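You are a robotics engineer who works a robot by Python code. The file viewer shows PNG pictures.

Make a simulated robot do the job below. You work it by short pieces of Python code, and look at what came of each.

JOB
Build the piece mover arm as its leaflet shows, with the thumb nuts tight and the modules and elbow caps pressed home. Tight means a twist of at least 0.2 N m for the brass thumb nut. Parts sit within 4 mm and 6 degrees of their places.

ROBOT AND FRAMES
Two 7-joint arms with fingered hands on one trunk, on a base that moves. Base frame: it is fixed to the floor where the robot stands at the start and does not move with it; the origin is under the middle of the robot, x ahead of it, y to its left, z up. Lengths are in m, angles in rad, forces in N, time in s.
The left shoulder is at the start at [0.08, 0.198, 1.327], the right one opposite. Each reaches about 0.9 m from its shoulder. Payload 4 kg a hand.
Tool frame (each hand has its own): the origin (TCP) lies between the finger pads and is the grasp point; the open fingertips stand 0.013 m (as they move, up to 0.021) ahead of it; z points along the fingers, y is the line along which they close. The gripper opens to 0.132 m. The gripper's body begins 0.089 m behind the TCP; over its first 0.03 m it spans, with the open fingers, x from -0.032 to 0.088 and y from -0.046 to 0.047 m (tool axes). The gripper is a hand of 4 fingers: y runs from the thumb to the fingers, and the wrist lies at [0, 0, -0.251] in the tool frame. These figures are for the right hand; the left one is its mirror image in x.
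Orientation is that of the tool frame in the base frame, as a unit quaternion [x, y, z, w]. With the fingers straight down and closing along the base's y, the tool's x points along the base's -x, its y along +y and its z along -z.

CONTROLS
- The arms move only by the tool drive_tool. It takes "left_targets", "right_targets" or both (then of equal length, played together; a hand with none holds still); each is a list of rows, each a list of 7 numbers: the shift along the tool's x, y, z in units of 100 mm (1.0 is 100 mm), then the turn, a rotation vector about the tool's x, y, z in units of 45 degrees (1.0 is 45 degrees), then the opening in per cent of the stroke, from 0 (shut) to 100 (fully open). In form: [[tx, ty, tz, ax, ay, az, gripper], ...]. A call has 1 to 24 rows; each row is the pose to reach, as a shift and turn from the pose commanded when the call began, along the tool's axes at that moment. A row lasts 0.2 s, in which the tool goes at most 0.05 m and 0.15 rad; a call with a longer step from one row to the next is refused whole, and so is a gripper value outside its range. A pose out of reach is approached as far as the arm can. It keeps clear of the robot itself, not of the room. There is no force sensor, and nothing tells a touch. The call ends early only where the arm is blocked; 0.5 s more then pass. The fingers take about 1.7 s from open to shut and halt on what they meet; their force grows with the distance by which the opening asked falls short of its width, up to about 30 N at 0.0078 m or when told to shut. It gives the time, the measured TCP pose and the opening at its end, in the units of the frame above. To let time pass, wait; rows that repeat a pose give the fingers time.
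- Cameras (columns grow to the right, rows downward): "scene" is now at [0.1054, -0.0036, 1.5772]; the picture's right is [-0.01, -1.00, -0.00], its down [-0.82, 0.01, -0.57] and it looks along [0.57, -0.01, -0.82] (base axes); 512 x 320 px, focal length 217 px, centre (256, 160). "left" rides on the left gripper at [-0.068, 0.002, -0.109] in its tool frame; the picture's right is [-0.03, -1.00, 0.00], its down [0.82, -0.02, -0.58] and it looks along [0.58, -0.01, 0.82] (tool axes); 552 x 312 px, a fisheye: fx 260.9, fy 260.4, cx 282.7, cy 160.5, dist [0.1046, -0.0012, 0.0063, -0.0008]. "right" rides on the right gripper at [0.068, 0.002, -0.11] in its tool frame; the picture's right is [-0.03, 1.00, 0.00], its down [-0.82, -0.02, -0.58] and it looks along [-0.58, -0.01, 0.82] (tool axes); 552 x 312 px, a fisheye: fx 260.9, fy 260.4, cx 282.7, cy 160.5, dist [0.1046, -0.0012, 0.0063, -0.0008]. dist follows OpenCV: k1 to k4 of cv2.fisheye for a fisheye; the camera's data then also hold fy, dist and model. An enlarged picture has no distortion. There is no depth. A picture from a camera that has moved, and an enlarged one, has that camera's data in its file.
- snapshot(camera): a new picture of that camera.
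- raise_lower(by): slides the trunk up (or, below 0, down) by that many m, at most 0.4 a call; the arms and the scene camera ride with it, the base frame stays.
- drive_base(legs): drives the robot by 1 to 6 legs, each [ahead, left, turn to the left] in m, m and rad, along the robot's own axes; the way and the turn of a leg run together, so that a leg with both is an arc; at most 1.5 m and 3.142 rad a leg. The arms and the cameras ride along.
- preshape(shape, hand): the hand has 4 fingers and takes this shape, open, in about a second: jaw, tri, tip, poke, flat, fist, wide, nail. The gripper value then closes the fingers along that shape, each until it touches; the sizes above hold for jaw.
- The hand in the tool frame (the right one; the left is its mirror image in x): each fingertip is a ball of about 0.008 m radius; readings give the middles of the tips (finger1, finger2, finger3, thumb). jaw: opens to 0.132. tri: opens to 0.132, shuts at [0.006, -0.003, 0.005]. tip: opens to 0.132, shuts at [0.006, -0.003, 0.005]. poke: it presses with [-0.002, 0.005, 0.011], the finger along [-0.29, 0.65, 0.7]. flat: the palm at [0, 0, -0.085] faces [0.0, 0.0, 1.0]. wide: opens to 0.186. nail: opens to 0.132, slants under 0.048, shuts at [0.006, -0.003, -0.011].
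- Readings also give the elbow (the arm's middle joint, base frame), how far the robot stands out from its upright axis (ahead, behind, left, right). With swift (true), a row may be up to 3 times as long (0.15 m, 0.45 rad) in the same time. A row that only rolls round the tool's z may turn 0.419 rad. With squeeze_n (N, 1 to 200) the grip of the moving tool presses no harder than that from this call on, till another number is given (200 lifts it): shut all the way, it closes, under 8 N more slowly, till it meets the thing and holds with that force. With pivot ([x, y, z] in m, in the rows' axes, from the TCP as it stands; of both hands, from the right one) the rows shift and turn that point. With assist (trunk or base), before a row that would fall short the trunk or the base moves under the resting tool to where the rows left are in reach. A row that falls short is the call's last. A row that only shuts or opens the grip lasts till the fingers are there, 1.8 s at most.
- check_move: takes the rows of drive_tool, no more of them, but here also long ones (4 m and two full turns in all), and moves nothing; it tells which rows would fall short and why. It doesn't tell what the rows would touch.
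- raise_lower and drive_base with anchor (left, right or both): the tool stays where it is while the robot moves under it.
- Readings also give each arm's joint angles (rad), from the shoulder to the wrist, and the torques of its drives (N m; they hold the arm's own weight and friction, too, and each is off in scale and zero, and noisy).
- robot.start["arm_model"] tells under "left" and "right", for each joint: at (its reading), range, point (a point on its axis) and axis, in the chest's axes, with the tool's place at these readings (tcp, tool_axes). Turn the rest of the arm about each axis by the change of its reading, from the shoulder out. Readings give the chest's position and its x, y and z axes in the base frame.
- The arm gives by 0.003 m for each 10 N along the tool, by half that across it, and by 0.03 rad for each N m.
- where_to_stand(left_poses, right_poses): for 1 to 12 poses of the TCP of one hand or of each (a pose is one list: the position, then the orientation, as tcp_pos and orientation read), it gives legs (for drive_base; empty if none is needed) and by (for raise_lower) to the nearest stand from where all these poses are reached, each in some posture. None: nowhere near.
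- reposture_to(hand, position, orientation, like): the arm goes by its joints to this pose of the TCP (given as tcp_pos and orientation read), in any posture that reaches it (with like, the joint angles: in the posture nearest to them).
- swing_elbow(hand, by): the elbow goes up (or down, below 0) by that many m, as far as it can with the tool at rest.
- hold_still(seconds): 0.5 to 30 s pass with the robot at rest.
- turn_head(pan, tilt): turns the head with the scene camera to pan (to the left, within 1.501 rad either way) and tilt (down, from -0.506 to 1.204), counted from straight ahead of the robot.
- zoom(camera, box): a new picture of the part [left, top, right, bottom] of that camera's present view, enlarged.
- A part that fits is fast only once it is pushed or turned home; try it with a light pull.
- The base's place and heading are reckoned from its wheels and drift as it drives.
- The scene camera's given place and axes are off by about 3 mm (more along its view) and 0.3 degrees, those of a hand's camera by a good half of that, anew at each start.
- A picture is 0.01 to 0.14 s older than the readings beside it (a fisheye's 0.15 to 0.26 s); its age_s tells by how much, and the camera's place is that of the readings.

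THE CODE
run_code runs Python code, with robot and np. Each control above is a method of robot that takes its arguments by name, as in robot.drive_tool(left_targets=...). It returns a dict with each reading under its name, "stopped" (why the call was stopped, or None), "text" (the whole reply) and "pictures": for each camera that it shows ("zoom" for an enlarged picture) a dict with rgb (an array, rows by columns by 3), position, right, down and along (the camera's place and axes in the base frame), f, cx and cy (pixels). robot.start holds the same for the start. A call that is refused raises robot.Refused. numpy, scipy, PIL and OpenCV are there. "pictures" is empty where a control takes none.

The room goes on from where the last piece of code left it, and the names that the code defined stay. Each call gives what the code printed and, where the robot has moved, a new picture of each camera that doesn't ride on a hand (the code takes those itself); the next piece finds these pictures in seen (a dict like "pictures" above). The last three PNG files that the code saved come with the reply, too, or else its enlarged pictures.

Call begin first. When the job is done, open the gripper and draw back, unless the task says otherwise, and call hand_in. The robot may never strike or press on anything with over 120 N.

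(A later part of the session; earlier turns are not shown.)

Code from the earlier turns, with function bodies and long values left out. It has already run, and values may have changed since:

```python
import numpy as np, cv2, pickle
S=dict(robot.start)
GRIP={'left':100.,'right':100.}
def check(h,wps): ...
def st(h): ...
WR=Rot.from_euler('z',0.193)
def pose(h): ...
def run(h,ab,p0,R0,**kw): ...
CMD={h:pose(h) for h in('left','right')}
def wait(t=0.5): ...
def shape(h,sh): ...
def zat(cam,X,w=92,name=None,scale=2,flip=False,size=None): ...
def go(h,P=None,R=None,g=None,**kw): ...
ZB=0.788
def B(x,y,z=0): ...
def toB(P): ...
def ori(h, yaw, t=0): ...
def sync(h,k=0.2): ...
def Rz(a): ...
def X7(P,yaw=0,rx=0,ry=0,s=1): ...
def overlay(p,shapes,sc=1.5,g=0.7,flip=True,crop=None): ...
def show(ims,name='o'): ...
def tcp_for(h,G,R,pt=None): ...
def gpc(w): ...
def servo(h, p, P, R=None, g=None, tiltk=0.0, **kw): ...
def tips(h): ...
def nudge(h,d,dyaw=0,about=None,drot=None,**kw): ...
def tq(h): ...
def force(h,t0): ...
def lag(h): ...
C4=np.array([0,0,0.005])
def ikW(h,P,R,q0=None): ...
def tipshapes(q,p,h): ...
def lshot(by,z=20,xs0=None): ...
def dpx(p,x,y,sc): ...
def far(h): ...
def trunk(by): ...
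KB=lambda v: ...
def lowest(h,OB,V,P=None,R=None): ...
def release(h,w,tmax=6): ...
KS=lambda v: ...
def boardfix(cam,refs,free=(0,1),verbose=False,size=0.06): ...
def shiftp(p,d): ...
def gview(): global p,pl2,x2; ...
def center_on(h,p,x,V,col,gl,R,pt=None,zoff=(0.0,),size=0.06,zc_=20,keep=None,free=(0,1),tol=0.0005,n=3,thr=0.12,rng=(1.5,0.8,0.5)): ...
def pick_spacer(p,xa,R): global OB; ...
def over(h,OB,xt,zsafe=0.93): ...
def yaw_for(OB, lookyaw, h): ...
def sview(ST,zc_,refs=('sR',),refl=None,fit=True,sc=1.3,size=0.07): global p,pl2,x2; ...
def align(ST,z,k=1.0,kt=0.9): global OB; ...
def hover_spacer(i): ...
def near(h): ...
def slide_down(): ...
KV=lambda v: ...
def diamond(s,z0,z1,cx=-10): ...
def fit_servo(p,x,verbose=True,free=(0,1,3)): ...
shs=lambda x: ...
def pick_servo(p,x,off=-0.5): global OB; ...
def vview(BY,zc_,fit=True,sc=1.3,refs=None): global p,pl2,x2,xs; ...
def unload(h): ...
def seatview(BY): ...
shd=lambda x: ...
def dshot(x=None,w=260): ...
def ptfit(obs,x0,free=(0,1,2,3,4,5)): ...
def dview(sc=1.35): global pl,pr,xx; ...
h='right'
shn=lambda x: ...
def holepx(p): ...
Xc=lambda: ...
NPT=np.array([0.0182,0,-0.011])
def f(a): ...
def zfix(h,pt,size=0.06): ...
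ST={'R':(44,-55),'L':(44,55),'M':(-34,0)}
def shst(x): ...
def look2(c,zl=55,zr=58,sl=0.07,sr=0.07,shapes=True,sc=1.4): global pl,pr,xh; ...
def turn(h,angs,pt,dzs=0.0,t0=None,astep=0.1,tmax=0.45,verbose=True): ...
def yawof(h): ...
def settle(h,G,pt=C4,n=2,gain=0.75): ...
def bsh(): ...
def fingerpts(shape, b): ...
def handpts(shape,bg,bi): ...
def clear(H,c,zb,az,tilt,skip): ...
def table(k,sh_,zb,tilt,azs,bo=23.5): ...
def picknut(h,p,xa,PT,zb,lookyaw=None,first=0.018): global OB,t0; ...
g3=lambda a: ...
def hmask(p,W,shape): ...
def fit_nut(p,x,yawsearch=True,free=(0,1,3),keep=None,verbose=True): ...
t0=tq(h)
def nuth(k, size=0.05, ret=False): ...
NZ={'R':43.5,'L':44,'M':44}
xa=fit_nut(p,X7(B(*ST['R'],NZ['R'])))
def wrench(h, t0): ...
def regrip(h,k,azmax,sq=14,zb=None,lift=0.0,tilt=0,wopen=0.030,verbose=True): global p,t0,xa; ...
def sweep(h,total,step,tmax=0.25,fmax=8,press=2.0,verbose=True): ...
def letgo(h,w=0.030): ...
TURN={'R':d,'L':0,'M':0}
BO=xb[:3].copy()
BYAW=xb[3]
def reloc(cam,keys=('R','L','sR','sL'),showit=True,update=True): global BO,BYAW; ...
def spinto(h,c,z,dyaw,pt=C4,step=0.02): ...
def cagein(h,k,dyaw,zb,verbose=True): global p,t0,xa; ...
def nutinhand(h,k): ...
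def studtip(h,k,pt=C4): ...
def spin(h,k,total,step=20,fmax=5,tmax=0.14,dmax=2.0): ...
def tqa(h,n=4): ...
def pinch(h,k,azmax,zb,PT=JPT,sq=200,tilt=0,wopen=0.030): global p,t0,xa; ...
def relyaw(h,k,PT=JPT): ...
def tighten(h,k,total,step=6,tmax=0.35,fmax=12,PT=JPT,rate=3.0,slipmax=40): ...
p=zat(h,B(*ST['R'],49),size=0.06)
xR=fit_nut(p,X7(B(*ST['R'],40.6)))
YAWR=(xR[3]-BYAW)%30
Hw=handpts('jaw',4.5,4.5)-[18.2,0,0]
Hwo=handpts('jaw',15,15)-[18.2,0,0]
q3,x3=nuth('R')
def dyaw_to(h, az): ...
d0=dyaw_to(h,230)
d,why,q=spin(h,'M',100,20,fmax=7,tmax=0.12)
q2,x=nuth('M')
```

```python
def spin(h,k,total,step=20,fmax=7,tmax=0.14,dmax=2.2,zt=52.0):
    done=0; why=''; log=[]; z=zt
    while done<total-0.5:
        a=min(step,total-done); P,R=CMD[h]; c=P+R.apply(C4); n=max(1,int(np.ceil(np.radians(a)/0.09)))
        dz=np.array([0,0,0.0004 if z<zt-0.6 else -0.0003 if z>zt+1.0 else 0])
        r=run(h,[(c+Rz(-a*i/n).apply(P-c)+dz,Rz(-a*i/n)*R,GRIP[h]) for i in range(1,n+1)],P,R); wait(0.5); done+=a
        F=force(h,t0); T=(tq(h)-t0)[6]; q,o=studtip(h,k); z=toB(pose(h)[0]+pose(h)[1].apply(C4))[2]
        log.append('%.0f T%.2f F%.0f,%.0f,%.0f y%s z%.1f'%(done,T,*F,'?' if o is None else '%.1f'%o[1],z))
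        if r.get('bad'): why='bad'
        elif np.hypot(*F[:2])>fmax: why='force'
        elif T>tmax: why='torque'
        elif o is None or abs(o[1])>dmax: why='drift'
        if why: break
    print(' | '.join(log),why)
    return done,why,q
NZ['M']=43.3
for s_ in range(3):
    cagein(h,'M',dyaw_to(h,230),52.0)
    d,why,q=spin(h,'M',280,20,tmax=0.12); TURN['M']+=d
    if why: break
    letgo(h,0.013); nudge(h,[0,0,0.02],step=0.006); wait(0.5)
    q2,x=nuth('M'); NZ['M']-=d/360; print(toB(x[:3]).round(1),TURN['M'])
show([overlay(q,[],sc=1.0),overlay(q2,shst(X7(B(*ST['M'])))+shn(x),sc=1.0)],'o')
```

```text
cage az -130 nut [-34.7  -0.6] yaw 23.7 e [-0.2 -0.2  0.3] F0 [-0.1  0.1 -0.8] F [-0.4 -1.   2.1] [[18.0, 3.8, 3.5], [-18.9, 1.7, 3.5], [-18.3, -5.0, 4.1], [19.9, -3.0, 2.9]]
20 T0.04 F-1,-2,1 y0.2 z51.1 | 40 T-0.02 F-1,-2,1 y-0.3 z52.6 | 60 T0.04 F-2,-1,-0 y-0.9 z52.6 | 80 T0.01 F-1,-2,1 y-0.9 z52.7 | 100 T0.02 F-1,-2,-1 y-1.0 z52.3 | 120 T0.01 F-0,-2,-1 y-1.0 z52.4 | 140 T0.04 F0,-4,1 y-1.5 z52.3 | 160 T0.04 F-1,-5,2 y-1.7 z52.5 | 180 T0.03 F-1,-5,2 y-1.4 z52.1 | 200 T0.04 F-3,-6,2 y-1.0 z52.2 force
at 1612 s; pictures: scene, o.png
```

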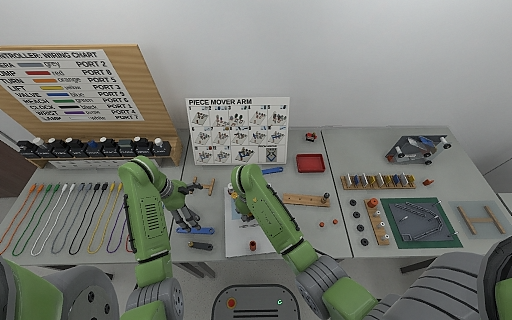

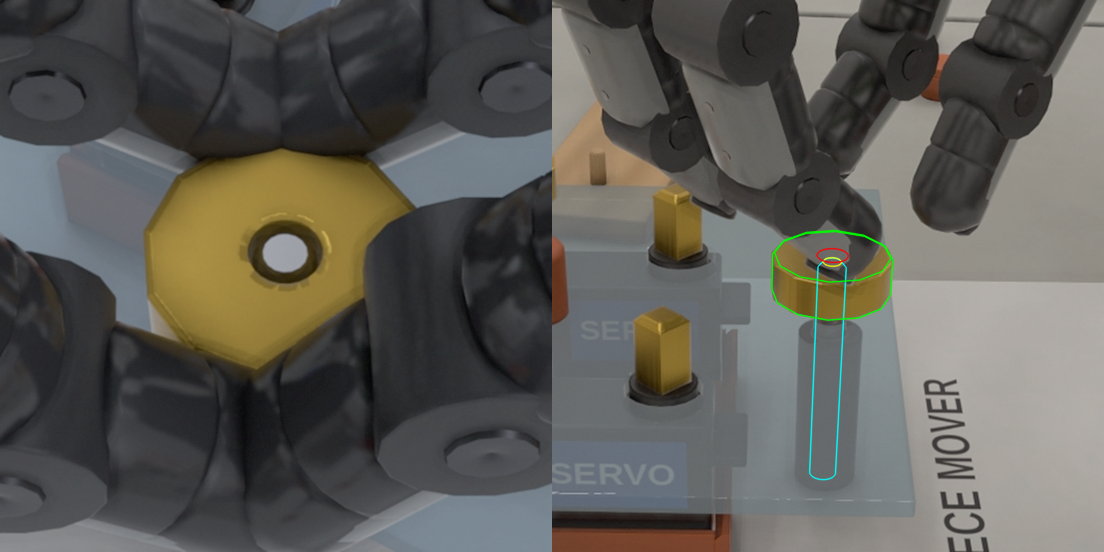

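```python
def spin(h,k,total,step=20,fmax=7.5,tmax=0.14,dmax=2.5,zt=52.0):
    done=0; why=''; log=[]; z=zt; F=force(h,t0); q,o=studtip(h,k)
    while done<total-0.5:
        a=min(step,total-done); P,R=CMD[h]; c=P+R.apply(C4); n=max(1,int(np.ceil(np.radians(a)/0.09)))
        Ft=R.inv().apply(WR.inv().apply(F)); dd=R.apply([np.clip(-0.00010*np.sign(Ft[0])*max(0,abs(Ft[0])-1),-0.0005,0.0005),np.clip(0.0003*(o[1]+0.3),-0.0005,0.0005) if o is not None else 0,0])
        dd[2]=0.0004 if z<zt-0.6 else -0.0003 if z>zt+1.0 else 0
        r=run(h,[(c+Rz(-a*i/n).apply(P-c)+dd,Rz(-a*i/n)*R,GRIP[h]) for i in range(1,n+1)],P,R); wait(0.5); done+=a
        F=force(h,t0); T=(tq(h)-t0)[6]; q,o=studtip(h,k); z=toB(pose(h)[0]+pose(h)[1].apply(C4))[2]
        log.append('%.0f T%.2f F%.0f,%.0f,%.0f y%s z%.1f'%(done,T,*F,'?' if o is None else '%.1f'%o[1],z))
        if r.get('bad'): why='bad'
        elif np.hypot(*F[:2])>fmax: why='force'
        elif T>tmax: why='torque'
        elif o is None or abs(o[1])>dmax: why='drift'
        if why: break
    print(' | '.join(log),why)
    return done,why,q
d,why,q=spin(h,'M',80,20,tmax=0.12); TURN['M']+=d; NZ['M']=42.5
if not why:
  letgo(h,0.013); nudge(h,[0,0,0.02],step=0.006); wait(0.5); q2,x=nuth('M'); print(toB(x[:3]).round(1),TURN['M'])
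  for s_ in range(2):
    cagein(h,'M',dyaw_to(h,230),52.0)
    d,why,q=spin(h,'M',280,20,tmax=0.12); TURN['M']+=d
    if why: break
    letgo(h,0.013); nudge(h,[0,0,0.02],step=0.006); wait(0.5)
    q2,x=nuth('M'); NZ['M']-=d/360; print(toB(x[:3]).round(1),TURN['M'])
show([overlay(q,[],sc=1.0),overlay(q2,shst(X7(B(*ST['M'])))+shn(x),sc=1.0)],'o')
```

```text
20 T0.03 F-3,-4,2 y-0.8 z51.3 | 40 T0.05 F-2,-5,2 y-0.4 z51.2 | 60 T0.03 F-1,-3,1 y-0.5 z51.2 | 80 T0.03 F-1,-2,1 y-0.6 z51.0 
[-33.8  -0.   42.9] 560
cage az -130 nut [-34.8  -0.2] yaw 5.6 e [ 0.2  0.3 -0.1] F0 [-0.1 -0.1  0.1] F [-1.4 -1.8  1.3] [[19.3, 5.0, 3.5], [-18.5, 4.8, 3.6], [-18.2, -3.0, 3.0], [18.8, -3.8, 4.2]]
20 T0.02 F-1,-1,1 y-0.4 z51.2 | 40 T0.02 F-2,-0,1 y-0.5 z51.4 | 60 T0.06 F0,2,0 y-0.3 z51.6 | 80 T0.04 F-2,1,1 y-1.0 z51.6 | 100 T0.02 F-1,-1,0 y-1.4 z51.4 | 120 T0.00 F0,-1,1 y-1.4 z51.6 | 140 T0.04 F2,-2,1 y-0.8 z53.3 | 160 T0.02 F1,-2,-1 y-1.0 z51.6 | 180 T0.00 F0,-2,-1 y-0.7 z51.6 | 200 T0.00 F2,-2,-1 y-0.2 z50.8 | 220 T0.00 F-0,-2,-1 y-0.5 z51.1 | 240 T0.00 F-0,-1,-0 y-0.6 z53.6 | 260 T0.00 F-0,-1,-0 y-0.5 z53.5 | 280 T0.00 F-0,-1,-0 y-0.5 z53.5 
[-33.7  -0.   42.3] 840
cage az -130 nut [-35.5  -0.7] yaw 7.3 e [ 0.1 -0.1 -1.1] F0 [-0.1 -0.1  0.1] F [-0.7 -1.6  1.1] [[18.2, 5.2, 3.5], [-17.7, 4.1, 3.9], [-18.2, -3.0, 4.0], [18.9, -1.7, 3.0]]
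20 T-0.02 F-1,-2,1 y-0.0 z52.2 | 40 T0.00 F-1,-1,0 y-0.3 z52.2 | 60 T0.06 F-3,-2,1 y-0.6 z52.1 | 80 T0.02 F-0,-2,1 y-0.3 z52.2 | 100 T-0.02 F-0,-2,1 y-0.5 z52.2 | 120 T0.01 F-0,-2,1 y-0.6 z52.2 | 140 T0.01 F-0,-2,-0 y-0.6 z52.1 | 160 T0.00 F-1,-2,1 y-0.5 z52.2 | 180 T-0.01 F-0,-1,0 y-0.3 z52.2 | 200 T0.02 F-1,-1,0 y-0.2 z52.1 | 220 T-0.01 F-0,-1,0 y-0.1 z52.0 | 240 T0.01 F-0,-1,-0 y-0.2 z51.9 | 260 T0.02 F-1,-1,-1 y-0.0 z51.8 | 280 T0.04 F-0,-1,0 y-0.2 z52.0 
[-33.7  -0.   41.6] 1120
at 1702 s; pictures: scene, o.png
```

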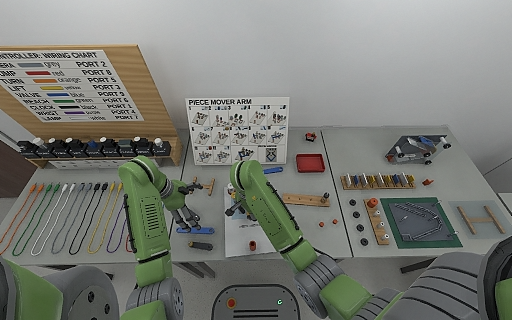

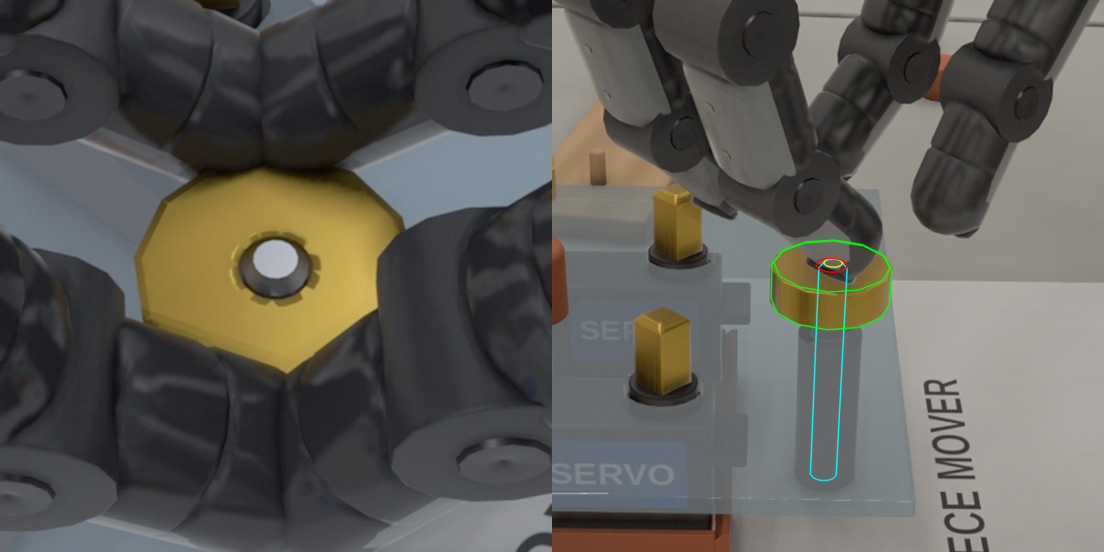

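```python
for s_ in range(2):
    cagein(h,'M',dyaw_to(h,230),51.7); y0=xa[3]
    d,why,q=spin(h,'M',280,20,tmax=0.12,zt=51.7); TURN['M']+=d
    letgo(h,0.013); nudge(h,[0,0,0.02],step=0.006); wait(0.5)
    q2,x=nuth('M'); NZ['M']=max(40.5,NZ['M']-d/360); p=zat(h,B(*ST['M'],49),size=0.06); xa=fit_nut(p,X7(B(*ST['M'],NZ['M'])),verbose=False)
    print(toB(x[:3]).round(1),TURN['M'],'lag of nut mod 30: %.1f'%((xa[3]-(y0-d))%30))
    if why: break
show([overlay(q,[],sc=1.0),overlay(q2,shst(X7(B(*ST['M'])))+shn(x),sc=1.0)],'o')
```

```text
cage az -130 nut [-35.3  -0.3] yaw 7.3 e [-0.3  0.3 -1. ] F0 [ 0.   0.1 -0.4] F [-1.  -0.8  1.6] [[17.8, 4.9, 4.1], [-17.4, 5.0, 5.6], [-18.3, -4.4, 4.0], [18.6, -4.3, 4.4]]
20 T0.00 F-1,-1,1 y-1.2 z52.7 | 40 T0.04 F-3,-0,1 y-1.2 z52.6 | 60 T0.01 F-1,2,-0 y-1.0 z53.0 | 80 T0.01 F-0,3,-2 y-0.6 z52.4 | 100 T0.00 F-1,2,0 y-1.3 z52.5 | 120 T0.06 F2,-3,1 y-1.4 z52.6 | 140 T0.00 F-0,-1,-1 y-0.1 z51.6 | 160 T0.01 F-2,-0,-2 y-0.4 z50.6 | 180 T0.00 F-1,-1,0 y-0.1 z51.1 | 200 T-0.01 F-0,-1,0 y-0.1 z52.1 | 220 T0.00 F-1,-0,0 y-0.2 z52.1 | 240 T0.05 F-3,0,-1 y0.0 z51.9 | 260 T0.02 F-1,2,-0 y-0.4 z52.0 | 280 T0.04 F0,3,-1 y-0.6 z52.0 
[-34.1   0.   40.7] 1400 lag of nut mod 30: 0.4
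cage az -130 nut [-34.9  -0.4] yaw 24.8 e [ 0.  -0.1 -0.6] F0 [ 0.4 -0.6 -1.8] F [-3.1  0.4 -0.4] [[17.7, 2.3, 2.9], [-18.4, 5.3, 5.5], [-17.8, -2.5, 3.9], [18.7, -3.4, 4.5]]
20 T0.03 F-1,-3,-3 y0.8 z54.5 | 40 T0.03 F-1,1,-4 y-0.8 z54.5 | 60 T0.09 F-1,0,-4 y-0.9 z54.5 | 80 T0.11 F-1,0,-4 y-1.1 z54.6 | 100 T0.16 F-1,0,-6 y-0.7 z54.6 torque
[-34.5   0.   40.2] 1500 lag of nut mod 30: 18.5
at 1769 s; pictures: scene, o.png
```

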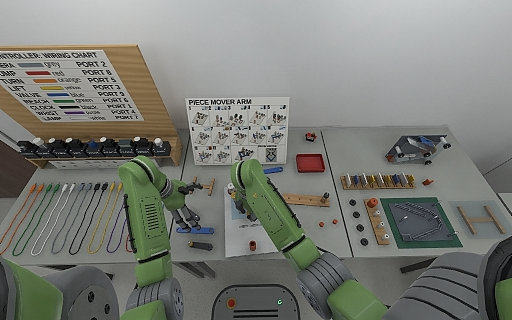

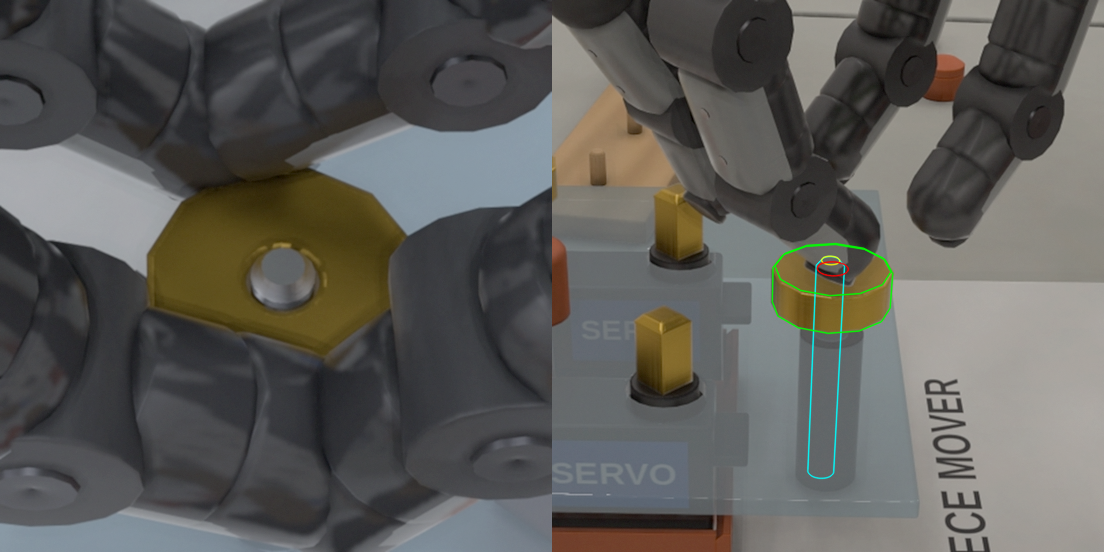

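```python
NZ['M']=40.4; NZ['R']=40.4
nudge(h,[0,0,0.015],step=0.01)
go('left',[0.52,0.26,0.905],ori('left',-90+BYAW,20),step=0.03)
spinto(h,ST['L'],90,0); wait(0.5); sync('left',0.4)
q2,x=nuth('L'); print('L',toB(x[:3]).round(1))
for s_ in range(2):
    cagein(h,'L',dyaw_to(h,194),52.7); y0=xa[3]
    d,why,q=spin(h,'L',264,22,tmax=0.12,zt=52.7); TURN['L']+=d
    if why: break
    letgo(h,0.013); nudge(h,[0,0,0.02],step=0.006); wait(0.5)
    q2,x=nuth('L'); NZ['L']=max(40.5,NZ['L']-d/360); p=zat(h,B(*ST['L'],49),size=0.06); xa=fit_nut(p,X7(B(*ST['L'],NZ['L'])),verbose=False)
    print(toB(x[:3]).round(1),TURN['L'],'lag of nut mod 30: %.1f'%((xa[3]-(y0-d))%30))
show([overlay(q,[],sc=1.0),overlay(q2,shst(X7(B(*ST['L'])))+shn(x),sc=1.0)],'o')
```

```text
L [42.8 55.1 44.8]
cage az -166 nut [42.5 54.5] yaw 9.5 e [ 0.5  0.5 -0.9] F0 [-0.2 -0.  -0.1] F [-2.6  1.8  1. ] [[17.9, 4.9, 3.8], [-18.7, 3.8, 4.5], [-17.6, -4.2, 4.3], [19.0, -3.6, 2.6]]
22 T0.00 F-2,1,0 y-1.6 z53.3 | 44 T-0.02 F-3,1,1 y-0.8 z52.9 | 66 T0.01 F0,-0,1 y-0.7 z53.0 | 88 T-0.03 F-0,-0,1 y-0.7 z53.1 | 110 T0.01 F-1,-4,5 y-0.7 z53.6 | 132 T-0.01 F-0,-1,3 y-0.6 z53.8 | 154 T0.07 F-1,0,0 y-0.5 z53.7 | 176 T0.02 F-1,-2,-1 y0.1 z53.2 | 198 T-0.03 F-0,-0,-0 y0.0 z53.7 | 220 T0.05 F-2,3,-1 y0.2 z53.5 | 242 T-0.02 F-0,0,-0 y0.1 z53.7 | 264 T-0.01 F0,0,-2 y0.1 z53.2 
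[42.6 55.1 44.1] 264 lag of nut mod 30: 21.0
cage az -166 nut [41.8 54.5] yaw 6.1 e [-0.6 -0.1 -0.8] F0 [ 0.  -0.3 -0.1] F [-1.7  0.7 -0.2] [[17.9, 4.9, 3.9], [-17.8, 2.6, 4.8], [-18.2, -5.2, 5.2], [18.9, -4.0, 4.1]]
22 T0.03 F-3,0,0 y-0.5 z53.3 | 44 T0.00 F-0,0,0 y-0.5 z53.5 | 66 T0.01 F-0,-1,3 y-0.6 z54.0 | 88 T0.00 F0,0,3 y-0.6 z54.0 | 110 T-0.01 F-0,-0,1 y-0.8 z54.0 | 132 T0.00 F-0,-0,-0 y-0.8 z52.0 | 154 T-0.02 F0,-1,1 y-0.7 z52.1 | 176 T-0.03 F-0,-0,1 y-0.7 z52.2 | 198 T-0.01 F-0,-0,3 y-0.6 z52.7 | 220 T0.02 F-2,1,0 y-0.3 z52.4 | 242 T-0.03 F-0,-0,-0 y-0.6 z52.5 | 264 T-0.01 F-0,0,-0 y-0.6 z52.5 
[42.5 55.1 43.4] 528 lag of nut mod 30: 12.0
at 1847 s; pictures: scene, o.png
```

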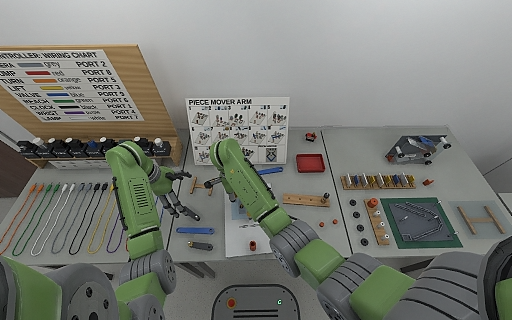

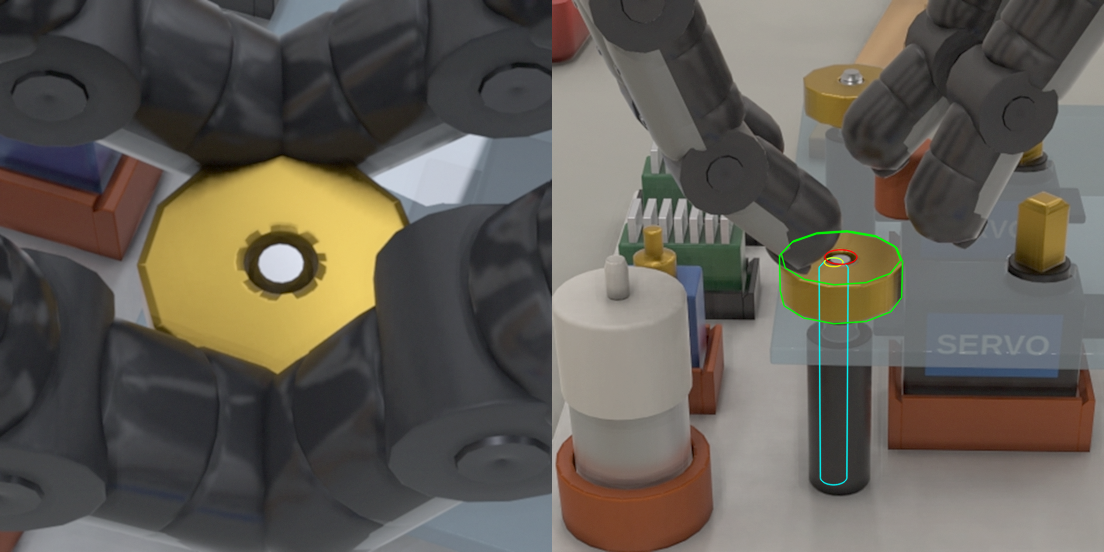

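```python
BO=BO+[-0.0012,-0.0002,0]
for s_ in range(4):
    zt=52.2 if s_<1 else 51.8
    cagein(h,'L',dyaw_to(h,194),zt); y0=xa[3]
    d,why,q=spin(h,'L',264,22,tmax=0.10,zt=zt); TURN['L']+=d
    if why and why!='torque': break
    if why:
        # open where there is room
        az=(yawof(h)-BYAW)%180; print('stopped at az',az)
        go(h,g=gpc(0.006)); wait(1.0)
    else: letgo(h,0.013)
    nudge(h,[0,0,0.02],step=0.004); wait(0.5)
    q2,x=nuth('L'); NZ['L']=max(40.4,NZ['L']-d/360)
    print(toB(x[:3]).round(1),TURN['L'])
    if why: break
show([overlay(q,[],sc=1.0),overlay(q2,shst(X7(B(*ST['L'])))+shn(x),sc=1.0)],'o')
```

```text
cage az -166 nut [43.4 56. ] yaw 22.9 e [-0.4  0.  -0.1] F0 [ 0.1  0.2 -0.4] F [-0.2  0.5  0.3] [[17.7, 4.0, 5.4], [-18.1, 4.0, 3.0], [-18.2, -3.6, 3.7], [17.7, -3.6, 3.4]]
22 T0.02 F-2,0,-1 y-0.2 z51.5 | 44 T0.02 F-2,3,-1 y0.1 z51.8 | 66 T-0.01 F-1,3,-1 y0.1 z51.8 | 88 T0.00 F-2,1,-0 y-0.7 z51.9 | 110 T-0.03 F-0,-1,1 y-0.9 z52.2 | 132 T-0.01 F-0,-1,0 y-0.9 z53.3 | 154 T0.01 F0,-1,0 y-0.6 z53.1 | 176 T-0.02 F-0,-2,1 y-0.5 z53.2 | 198 T-0.02 F-0,-2,0 y-0.6 z53.3 | 220 T0.00 F-1,-0,-1 y-0.8 z53.3 | 242 T0.02 F-1,-2,0 y-0.1 z53.3 | 264 T0.01 F1,-1,-0 y-0.5 z51.7 
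[43.8 55.  42.7] 792
cage az -166 nut [43.6 55.4] yaw 9.9 e [-0.  -0.1 -0.7] F0 [-0.1 -0.1 -0.2] F [-0.5  1.   1. ] [[17.9, 4.8, 4.0], [-18.7, 3.9, 4.2], [-18.2, -5.0, 4.1], [18.8, -4.5, 3.6]]
22 T0.01 F-2,2,0 y-0.2 z51.2 | 44 T0.04 F-2,2,2 y-0.4 z51.6 | 66 T0.02 F-2,2,1 y-0.7 z52.2 | 88 T0.02 F-0,3,0 y-0.3 z52.0 | 110 T-0.01 F0,-0,0 y-0.5 z52.1 | 132 T0.01 F-1,-0,0 y-0.7 z52.2 | 154 T-0.02 F-0,0,-0 y-0.3 z52.0 | 176 T0.00 F-0,-0,0 y-0.2 z52.0 | 198 T-0.01 F0,1,-0 y-0.4 z52.0 | 220 T-0.04 F-0,-0,0 y-0.4 z52.0 | 242 T0.05 F-0,-1,0 y-0.4 z51.9 | 264 T-0.01 F-0,0,-0 y-0.3 z51.8 
[43.7 55.  42. ] 1056
cage az -166 nut [43.9 54.6] yaw 4.8 e [-0.1 -0.5 -0.7] F0 [ 0.2  0.  -0.4] F [-1.5  1.2  0.6] [[18.0, 4.7, 4.2], [-17.8, 4.4, 5.4], [-17.7, -5.2, 4.8], [19.1, -1.5, 4.6]]
22 T0.04 F-1,0,-0 y-0.2 z51.9 | 44 T-0.02 F0,-0,1 y-0.1 z52.0 | 66 T0.02 F-1,-0,0 y-0.5 z51.9 | 88 T0.01 F-1,-0,1 y-0.5 z52.0 | 110 T0.00 F-0,-1,1 y-0.4 z51.9 | 132 T-0.01 F-0,-0,0 y-0.3 z51.8 | 154 T0.01 F-1,-0,2 y-0.4 z52.2 | 176 T0.02 F-3,1,-0 y-0.5 z51.8 | 198 T0.02 F-2,1,-0 y-0.4 z51.8 | 220 T0.02 F-0,-0,0 y-0.4 z52.0 | 242 T0.01 F-0,0,-0 y-0.3 z52.0 | 264 T0.00 F-1,0,-0 y0.1 z52.1 
[44.1 55.  41.2] 1320
cage az -166 nut [43.9 55.6] yaw 17.5 e [-0.1  0.4 -0.8] F0 [ 0.1 -0.  -0. ] F [-0.8  0.8  0.9] [[18.1, 4.9, 5.0], [-17.8, 3.9, 4.0], [-18.0, -5.8, 4.6], [18.9, -5.0, 4.3]]
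22 T0.00 F-0,3,0 y-0.5 z51.9 | 44 T0.02 F-1,3,-0 y-0.3 z52.0 | 66 T0.04 F-0,1,-0 y-0.4 z52.3 | 88 T0.03 F-0,-0,-0 y-0.7 z52.3 | 110 T0.02 F-0,-1,0 y-0.6 z52.9 | 132 T0.06 F-0,-1,-2 y-0.9 z52.4 | 154 T0.11 F-0,-5,-1 y-0.7 z51.6 torque
stopped at az 40.12297675635678
[43.9 55.  40.9] 1474
at 1994 s; pictures: scene, o.png
```

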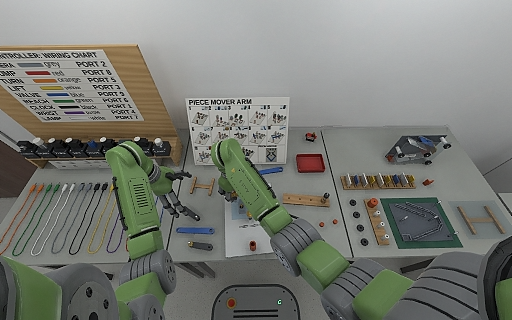

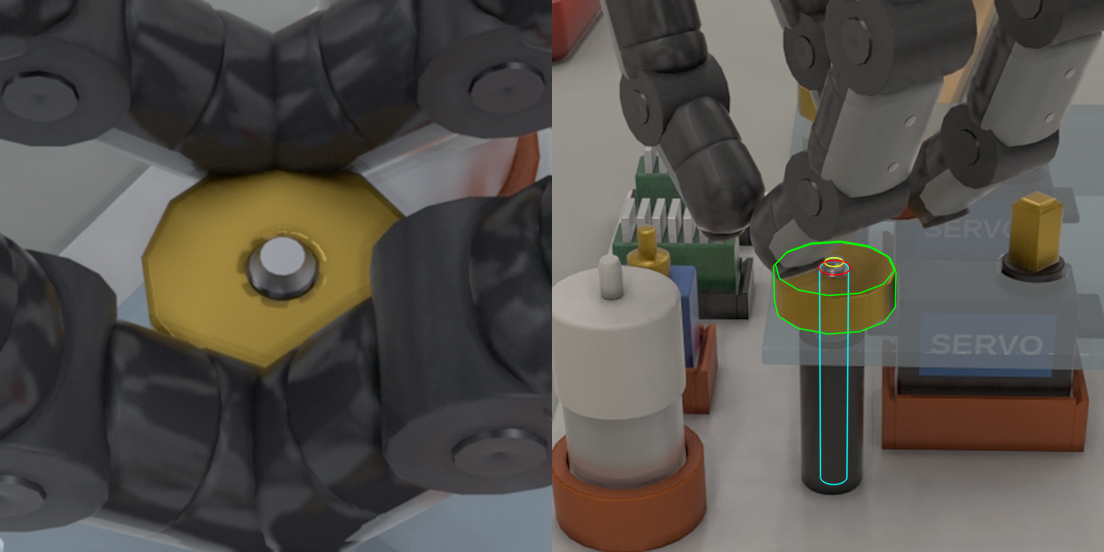

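```python
NZ['L']=40.4
nudge(h,[0,0,0.035],step=0.012); shape(h,'nail'); go(h,g=gpc(0.030)); wait(1.0); print(tips(h))
p=zat(h,B(*ST['L'],49),size=0.06); xa=fit_nut(p,X7(B(*ST['L'],NZ['L']))); print(toB(xa[:3]).round(1),'flats at az',(xa[3]+15-BYAW)%30)
wps=[(tcp_for(h,B(*ST['L'],z),ori(h,az+BYAW,t),NPT),ori(h,az+BYAW,t)) for az,t,z in((60,30,80),(60,30,50),(40,30,50),(15,30,50))]
print(check(h,wps)); print(S['chest position'])
for P_,R_ in wps: print(ikW(h,P_,R_))
```

```text
[[18.4, 23.3, -11.2], [-17.6, 23.2, -10.8], [-18.0, -23.2, -10.8], [19.3, -23.8, -11.0]]
fit [542.4  79.6 828.4] ang [8.5 0.  0. ] s 1.000 d [-0.5  0.   0. ] n 73/106 med 0.12
[45.  56.  40.4] flats at az 18.9860418991186
right hand would fall short: row 1, 2, 3 (row 1: joint 5 at its end (1 is at the shoulder); short by 0.006 m and 0.087 rad; another posture of the arm reaches the last pose; with assist the robot looks for a place from which the rows are in reach)
right fingertips at the last pose, as now bent (base frame): [[0.691, 0.122, 0.837], [0.718, 0.138, 0.856], [0.742, 0.098, 0.856], [0.714, 0.081, 0.837]]
[0.2488, -0.0613, 1.3714]
(array([-0.4937,  0.2857, -0.2108,  1.7725,  2.8623,  1.7353,  0.4323]), np.float64(0.060026315238630695))
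(array([-0.5165,  0.2828, -0.211 ,  1.6946,  2.8623,  1.6409,  0.4816]), np.float64(0.09792034617884382))
(array([-0.5448, -0.0141,  0.2535,  1.4692,  2.8623,  1.418 ,  0.9184]), np.float64(3.4620168990933555e-05))
(array([-0.6634, -0.0674,  0.3788,  1.3775,  2.5697,  1.4099,  1.5147]), np.float64(1.1368045023054672e-05))
at 1999 s; pictures: scene, 3894_zoom.png
```

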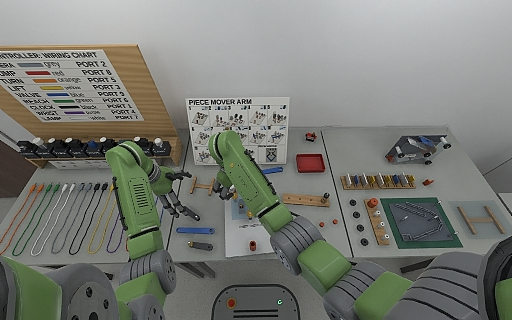

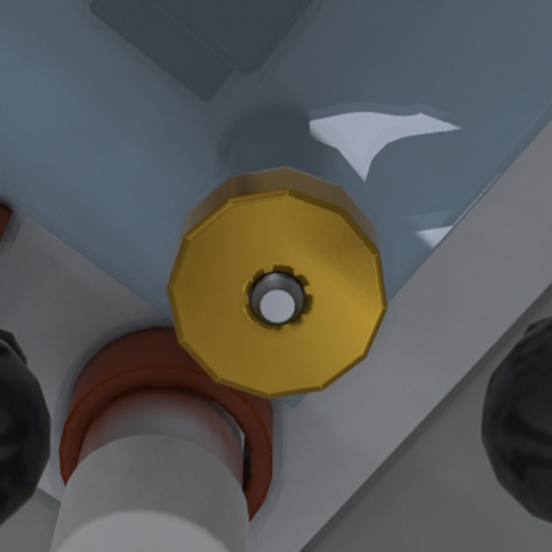

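```python
nudge(h,[0,0,0.07],step=0.02); nudge('left',[0,0.02,0.07],step=0.02); trunk(-0.07)
wps=[(tcp_for(h,B(*ST['L'],z),ori(h,az+BYAW,t),NPT),ori(h,az+BYAW,t)) for az,t,z in((49,30,85),(49,30,50),(30,30,50),(10,30,50))]
print(check(h,wps)); st(h)
for P_,R_ in wps: print(ikW(h,P_,R_))
```

```text
left [ 0.1649 -1.0869 -1.34  ]
right [-1.9271 -0.7932 -1.8083]
chest [0.2477, -0.0616, 1.308]
every row is in reach
right fingertips at the last pose, as now bent (base frame): [[0.694, 0.124, 0.838], [0.722, 0.137, 0.857], [0.742, 0.095, 0.857], [0.713, 0.081, 0.838]]
right t=2003.5 [0.5394 0.0781 0.898 ] z [ 0.0002  0.0063 -1.    ] yaw 44.6 w 0.0315 q [-0.597  0.15   0.81   0.979  2.159  2.506  0.401]
(array([-0.5024, -0.1469,  0.6548,  1.4352,  2.8119,  1.7595,  0.6245]), np.float64(1.0201513829054442e-05))
(array([-0.5026, -0.1133,  0.5387,  1.4331,  2.8623,  1.6496,  0.6542]), np.float64(1.6766491817474233e-05))
(array([-0.5906, -0.1618,  0.5892,  1.427 ,  2.6801,  1.5854,  1.0899]), np.float64(1.1905899608373535e-05))
(array([-0.6834, -0.1244,  0.5613,  1.4175,  2.4357,  1.6436,  1.4983]), np.float64(1.2749627795675242e-05))
at 2004 s; pictures: scene
```

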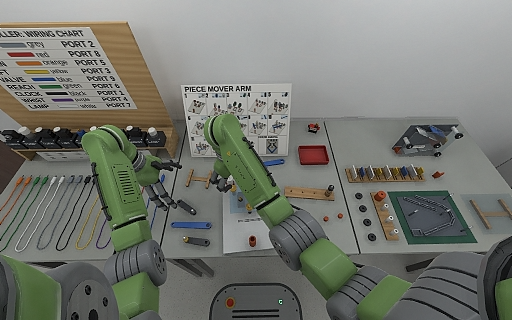

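```python
def tpose(h,c,z,az,t,PT=NPT):
    R=ori(h,az+BYAW,t); return tcp_for(h,B(*c,z),R,PT),R
go(h,*tpose(h,ST['L'],100,46,30),step=0.02,astep=0.08); wait(0.5); sync(h,0.3)
go(h,*tpose(h,ST['L'],72,46,30),step=0.01); wait(0.5); st(h)
DRY=[]
for az in(43,37,31,25,19,13):
    go(h,*tpose(h,ST['L'],72,az,30),astep=0.05); DRY.append((az,tq(h))); print(az,lag(h).round(1),tq(h).round(2),np.round(S[h+'_joint angles'],2))
go(h,*tpose(h,ST['L'],72,46,30),astep=0.08); go(h,*tpose(h,ST['L'],68,43,30),astep=0.05); wait(0.5)
p=zat(h,B(*ST['L'],49),size=0.07); xa=fit_nut(p,X7(B(*ST['L'],NZ['L']))); print(toB(xa[:3]).round(1))
show([overlay(p,shn(xa),sc=1.2),overlay(zat('left',B(*ST['L'],55),size=0.14),[],sc=1.2)],'o')
```

```text
right t=2007.4 [0.5545 0.095  0.8602] z [ 0.323   0.3867 -0.8638] yaw 50.5 w 0.0313 q [-0.524 -0.11   0.543  1.497  2.791  1.719  0.709]
43 [-0.3 -1.5 -0.7] [ 0.16 10.78 10.27  4.83  0.13 -0.3   0.17] [-0.53 -0.11  0.54  1.5   2.77  1.71  0.77]
37 [ 1.  -0.6  0.3] [ 0.94 11.28 10.42  4.76  0.03 -0.2   0.09] [-0.56 -0.12  0.54  1.51  2.7   1.7   0.9 ]
31 [ 0.3 -1.1  0.2] [ 0.35 11.02 10.22  4.63 -0.02 -0.26  0.13] [-0.59 -0.12  0.53  1.52  2.64  1.69  1.03]
25 [-0.2 -0.2 -0.7] [ 0.68 10.27 10.65  5.01 -0.15 -0.23  0.08] [-0.62 -0.11  0.53  1.52  2.57  1.7   1.16]
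19 [0.7 0.3 0.7] [ 0.79 11.51 10.43  4.48 -0.26 -0.25  0.12] [-0.65 -0.11  0.52  1.52  2.5   1.71  1.27]
13 [-0.3  0.3  0.2] [ 0.74 10.52 10.32  4.79 -0.16 -0.37  0.08] [-0.68 -0.1   0.52  1.51  2.43  1.73  1.39]
fit [542.2  79.7 828.4] ang [7.9 0.  0. ] s 1.000 d [-0.1  0.1  0. ] n 93/105 med 0.05
[44.8 56.2 40.4]
at 2017 s; pictures: scene, o.png
```

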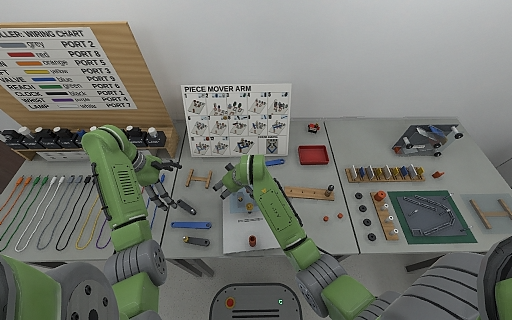

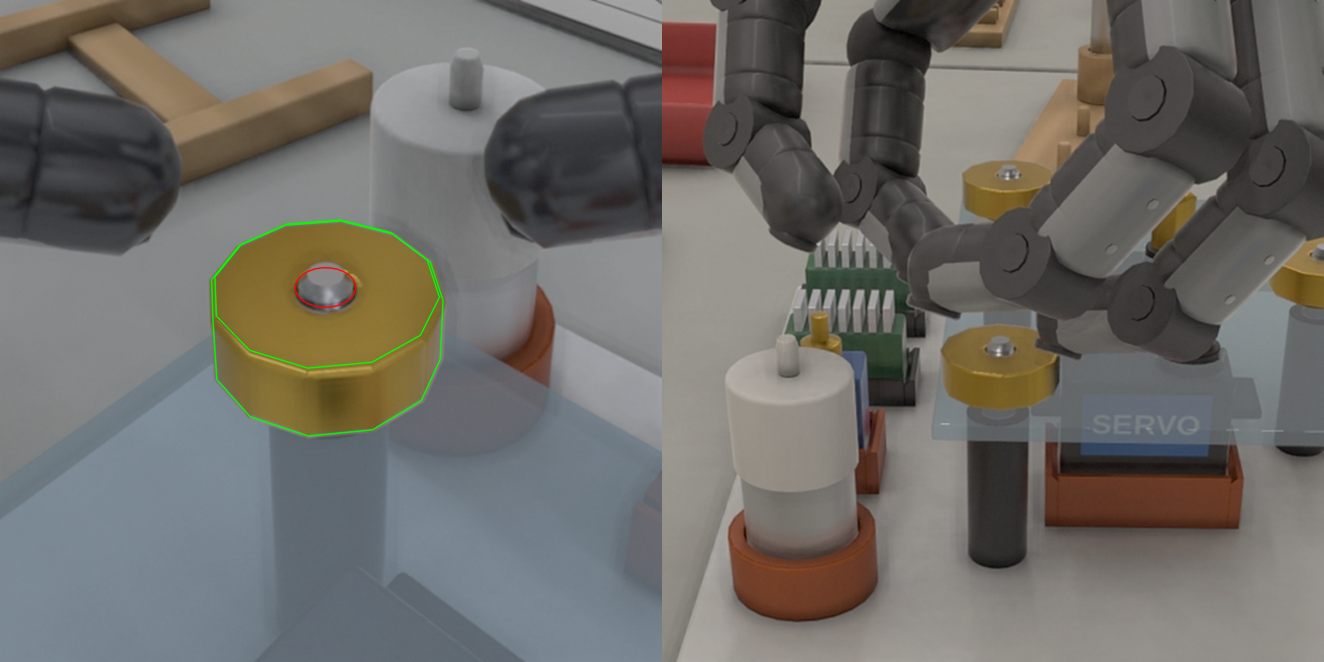

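```python
def tpinch(h,k,az,t,zb,PT=NPT):
    global t0,xa,p
    R=ori(h,az+BYAW,t); G=lambda z: np.r_[xa[:2],ZB+z/1000]
    t1=tq(h); servo(h,p,tcp_for(h,G(zb+6),R,PT),R,step=0.004,astep=0.05); wait(0.5); print(force(h,t1).round(1))
    p=zat(h,B(*ST[k],49),size=0.07); xa=fit_nut(p,xa,yawsearch=False,verbose=False); t1=tq(h)
    servo(h,p,tcp_for(h,G(zb+0.7),R,PT),R,step=0.002); wait(0.5); F0=force(h,t1); assert np.abs(F0).max()<4,F0
    for i in range(4):
        p=zat(h,B(*ST[k],49),size=0.07); xa=fit_nut(p,xa,yawsearch=False,verbose=False); e=tcp_for(h,G(zb),R,PT)-p['P']
        if (np.abs(e[:2]).max()<0.0007 and abs(e[2])<0.0009) or i==3: break
        nudge(h,[0.7*e[0],0.7*e[1],0.6*e[2]],step=0.002); wait(0.5)
    t0=tq(h); print('nut',toB(xa[:3]).round(1),'yaw %.1f'%(xa[3]%30),'e',(e*1000).round(1),'F0',force(h,t1).round(1))
tpinch(h,'L',44,30,49.7); im0=overlay(p,shn(xa),sc=1.0); im1=overlay(zat('left',B(*ST['L'],50),size=0.12),[],sc=1.0)
go(h,g=0,squeeze_n=200); wait(2.0); print(tips(h),force(h,t0).round(1),tq(h)[6],t0[6])
q=zat(h,B(*ST['L'],49),size=0.07); x=fit_nut(q,xa)
show([im0,im1,overlay(q,shn(x),sc=1.0)],'o')
```

```text
[-0.1 -0.3  0.2]
nut [45.  56.6 40.4] yaw 6.7 e [-0.5  0.1 -0.8] F0 [-0.9 -0.6 -1.6]
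[[17.5, 16.1, -14.0], [-17.2, 2.7, -14.4], [-17.4, -4.4, -13.2], [16.7, -10.9, -12.5]] [-2.   8.1 -0.3] 0.49 0.15
fit [542.8  82.  828.4] ang [26.8  0.   0. ] s 1.000 d [-0.1 -0.1  0. ] n 40/99 med 0.17
at 2023 s; pictures: scene, o.png
```

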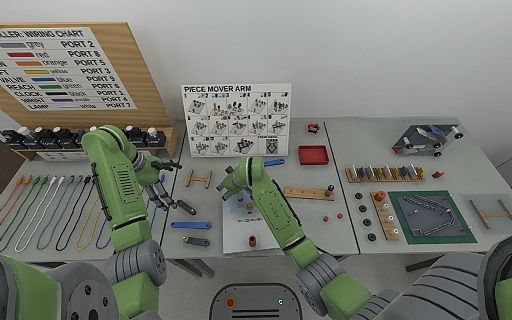

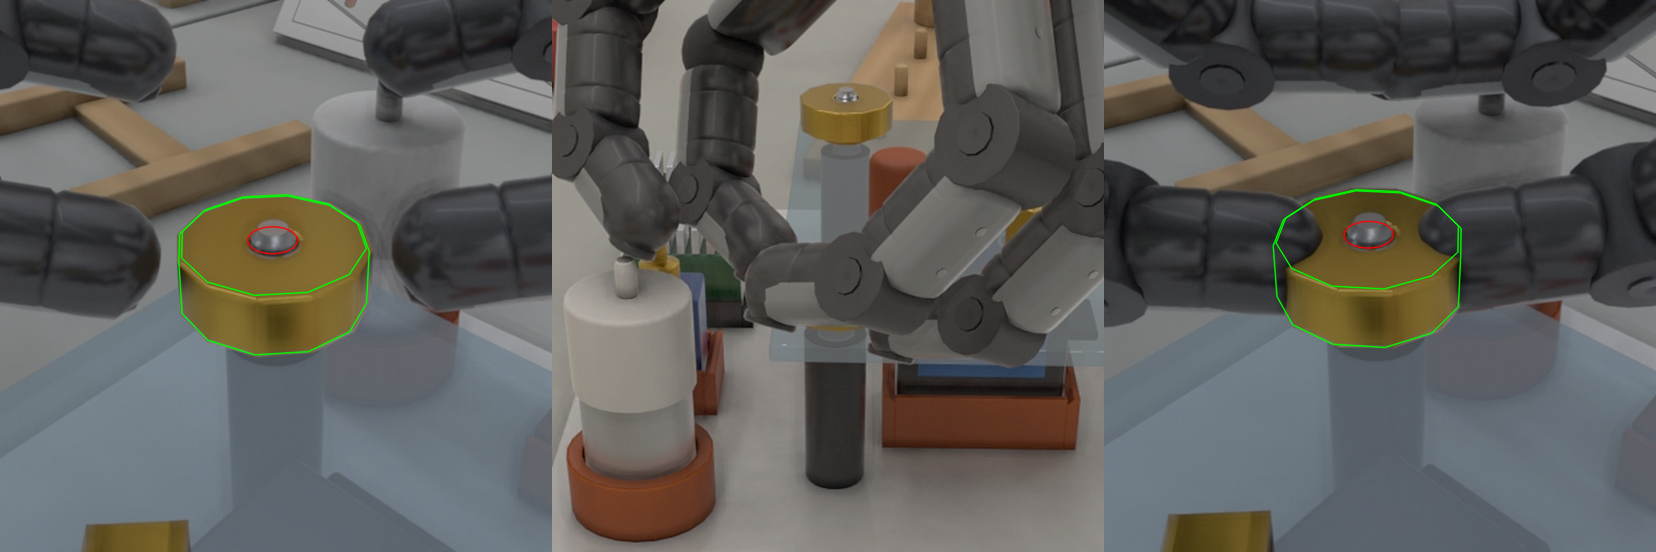

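```python
wait(0.5); print(tips(h),force(h,t0).round(1),tq(h)[6],toB(pose(h)[0]+pose(h)[1].apply(NPT)).round(1),lag(h).round(1))
show([overlay(zat(h,B(*ST['L'],52),size=0.11),[],sc=1.4),overlay(zat('left',B(*ST['L'],55),size=0.11),[],sc=1.4)],'o')
```

```text
[[17.5, 16.1, -14.0], [-17.2, 2.7, -14.4], [-17.4, -4.4, -13.2], [18.5, -10.6, -12.2]] [-2.6  7.7 -0.1] 0.46 [46.9 55.3 48.1] [ 2.  -1.4 -2.3]
at 2026 s; pictures: scene, o.png
```

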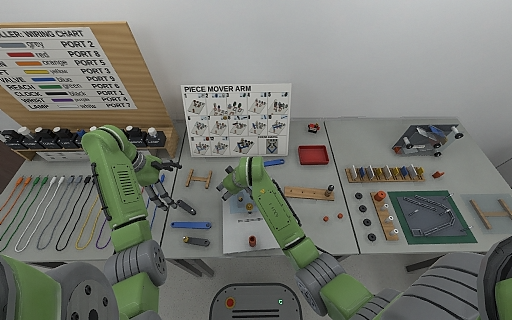

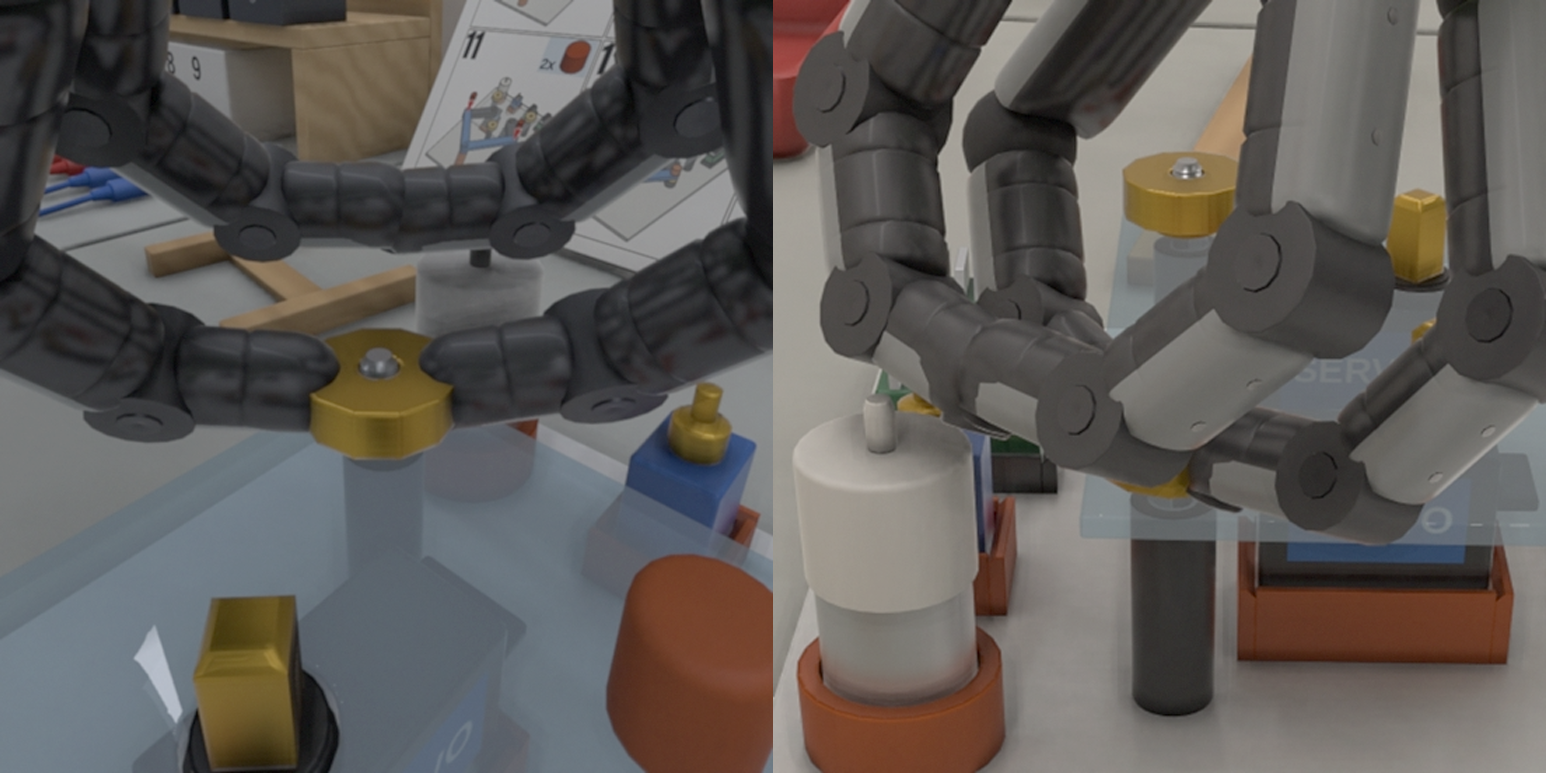

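```python
def twist_read(t=30):
    F=force(h,t0); Ft=pose(h)[1].inv().apply(WR.inv().apply(F)); T7=tq(h)[6]-T7B
    return F,Ft,T7,(T7-0.0182*Ft[1])/np.cos(np.radians(t))
T7B=0.12
F=WR.inv().apply(force(h,t0)); nudge(h,np.r_[-0.0002*F[:2],0],step=0.001); wait(0.5)
F,Ft,T7,T=twist_read(); print('T7 %.2f T %.2f'%(T7,T),Ft.round(1),tips(h))
ims=[]
def stepturn(a,PT=NPT,dd=(0,0,0)):
    P,R=CMD[h]; c=P+R.apply(PT); n=max(1,int(np.ceil(abs(a)/2)))
    r=run(h,[(c+Rz(-a*i/n).apply(P-c)+np.array(dd)*i/n,Rz(-a*i/n)*R,GRIP[h]) for i in range(1,n+1)],P,R); wait(0.5); return r
for i in range(4):
    if i==0: ims.append(overlay(zat(h,B(*ST['L'],48),size=0.05),[],sc=1.0))
    stepturn(3); F,Ft,T7,T=twist_read(); print('az %.0f T7 %.2f T %.2f'%(43-3*i,T7,T),Ft.round(1),tips(h)[0],tips(h)[3],lag(h).round(1))
    if T>0.38: break
ims.append(overlay(zat(h,B(*ST['L'],48),size=0.05),[],sc=1.0)); ims.append(overlay(zat('left',B(*ST['L'],55),size=0.11),[],sc=1.0)); show(ims,'o')
```

```text
T7 0.33 T 0.29 [-3.4  4.5  1.1] [[17.5, 16.1, -14.0], [-17.2, 2.7, -14.4], [-17.4, -4.4, -13.2], [18.5, -10.6, -12.2]]
az 43 T7 0.34 T 0.31 [-3.8  3.7 -0.4] [17.5, 16.1, -14.0] [18.5, -10.6, -12.2] [ 1.7 -1.8  0.1]
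az 40 T7 0.32 T 0.29 [-2.8  4.  -0.2] [17.5, 16.1, -14.0] [18.5, -10.6, -12.2] [-0.7 -1.2 -2.4]
az 37 T7 0.36 T 0.30 [-3.4  5.7  0.7] [17.5, 16.1, -14.0] [18.5, -10.6, -12.2] [ 1.1 -0.6 -1.2]
az 34 T7 0.38 T 0.33 [-2.7  5.1  0.2] [17.5, 16.1, -14.0] [18.5, -10.6, -12.2] [ 1.2 -1.9 -1.3]
at 2035 s; pictures: scene, o.png
```

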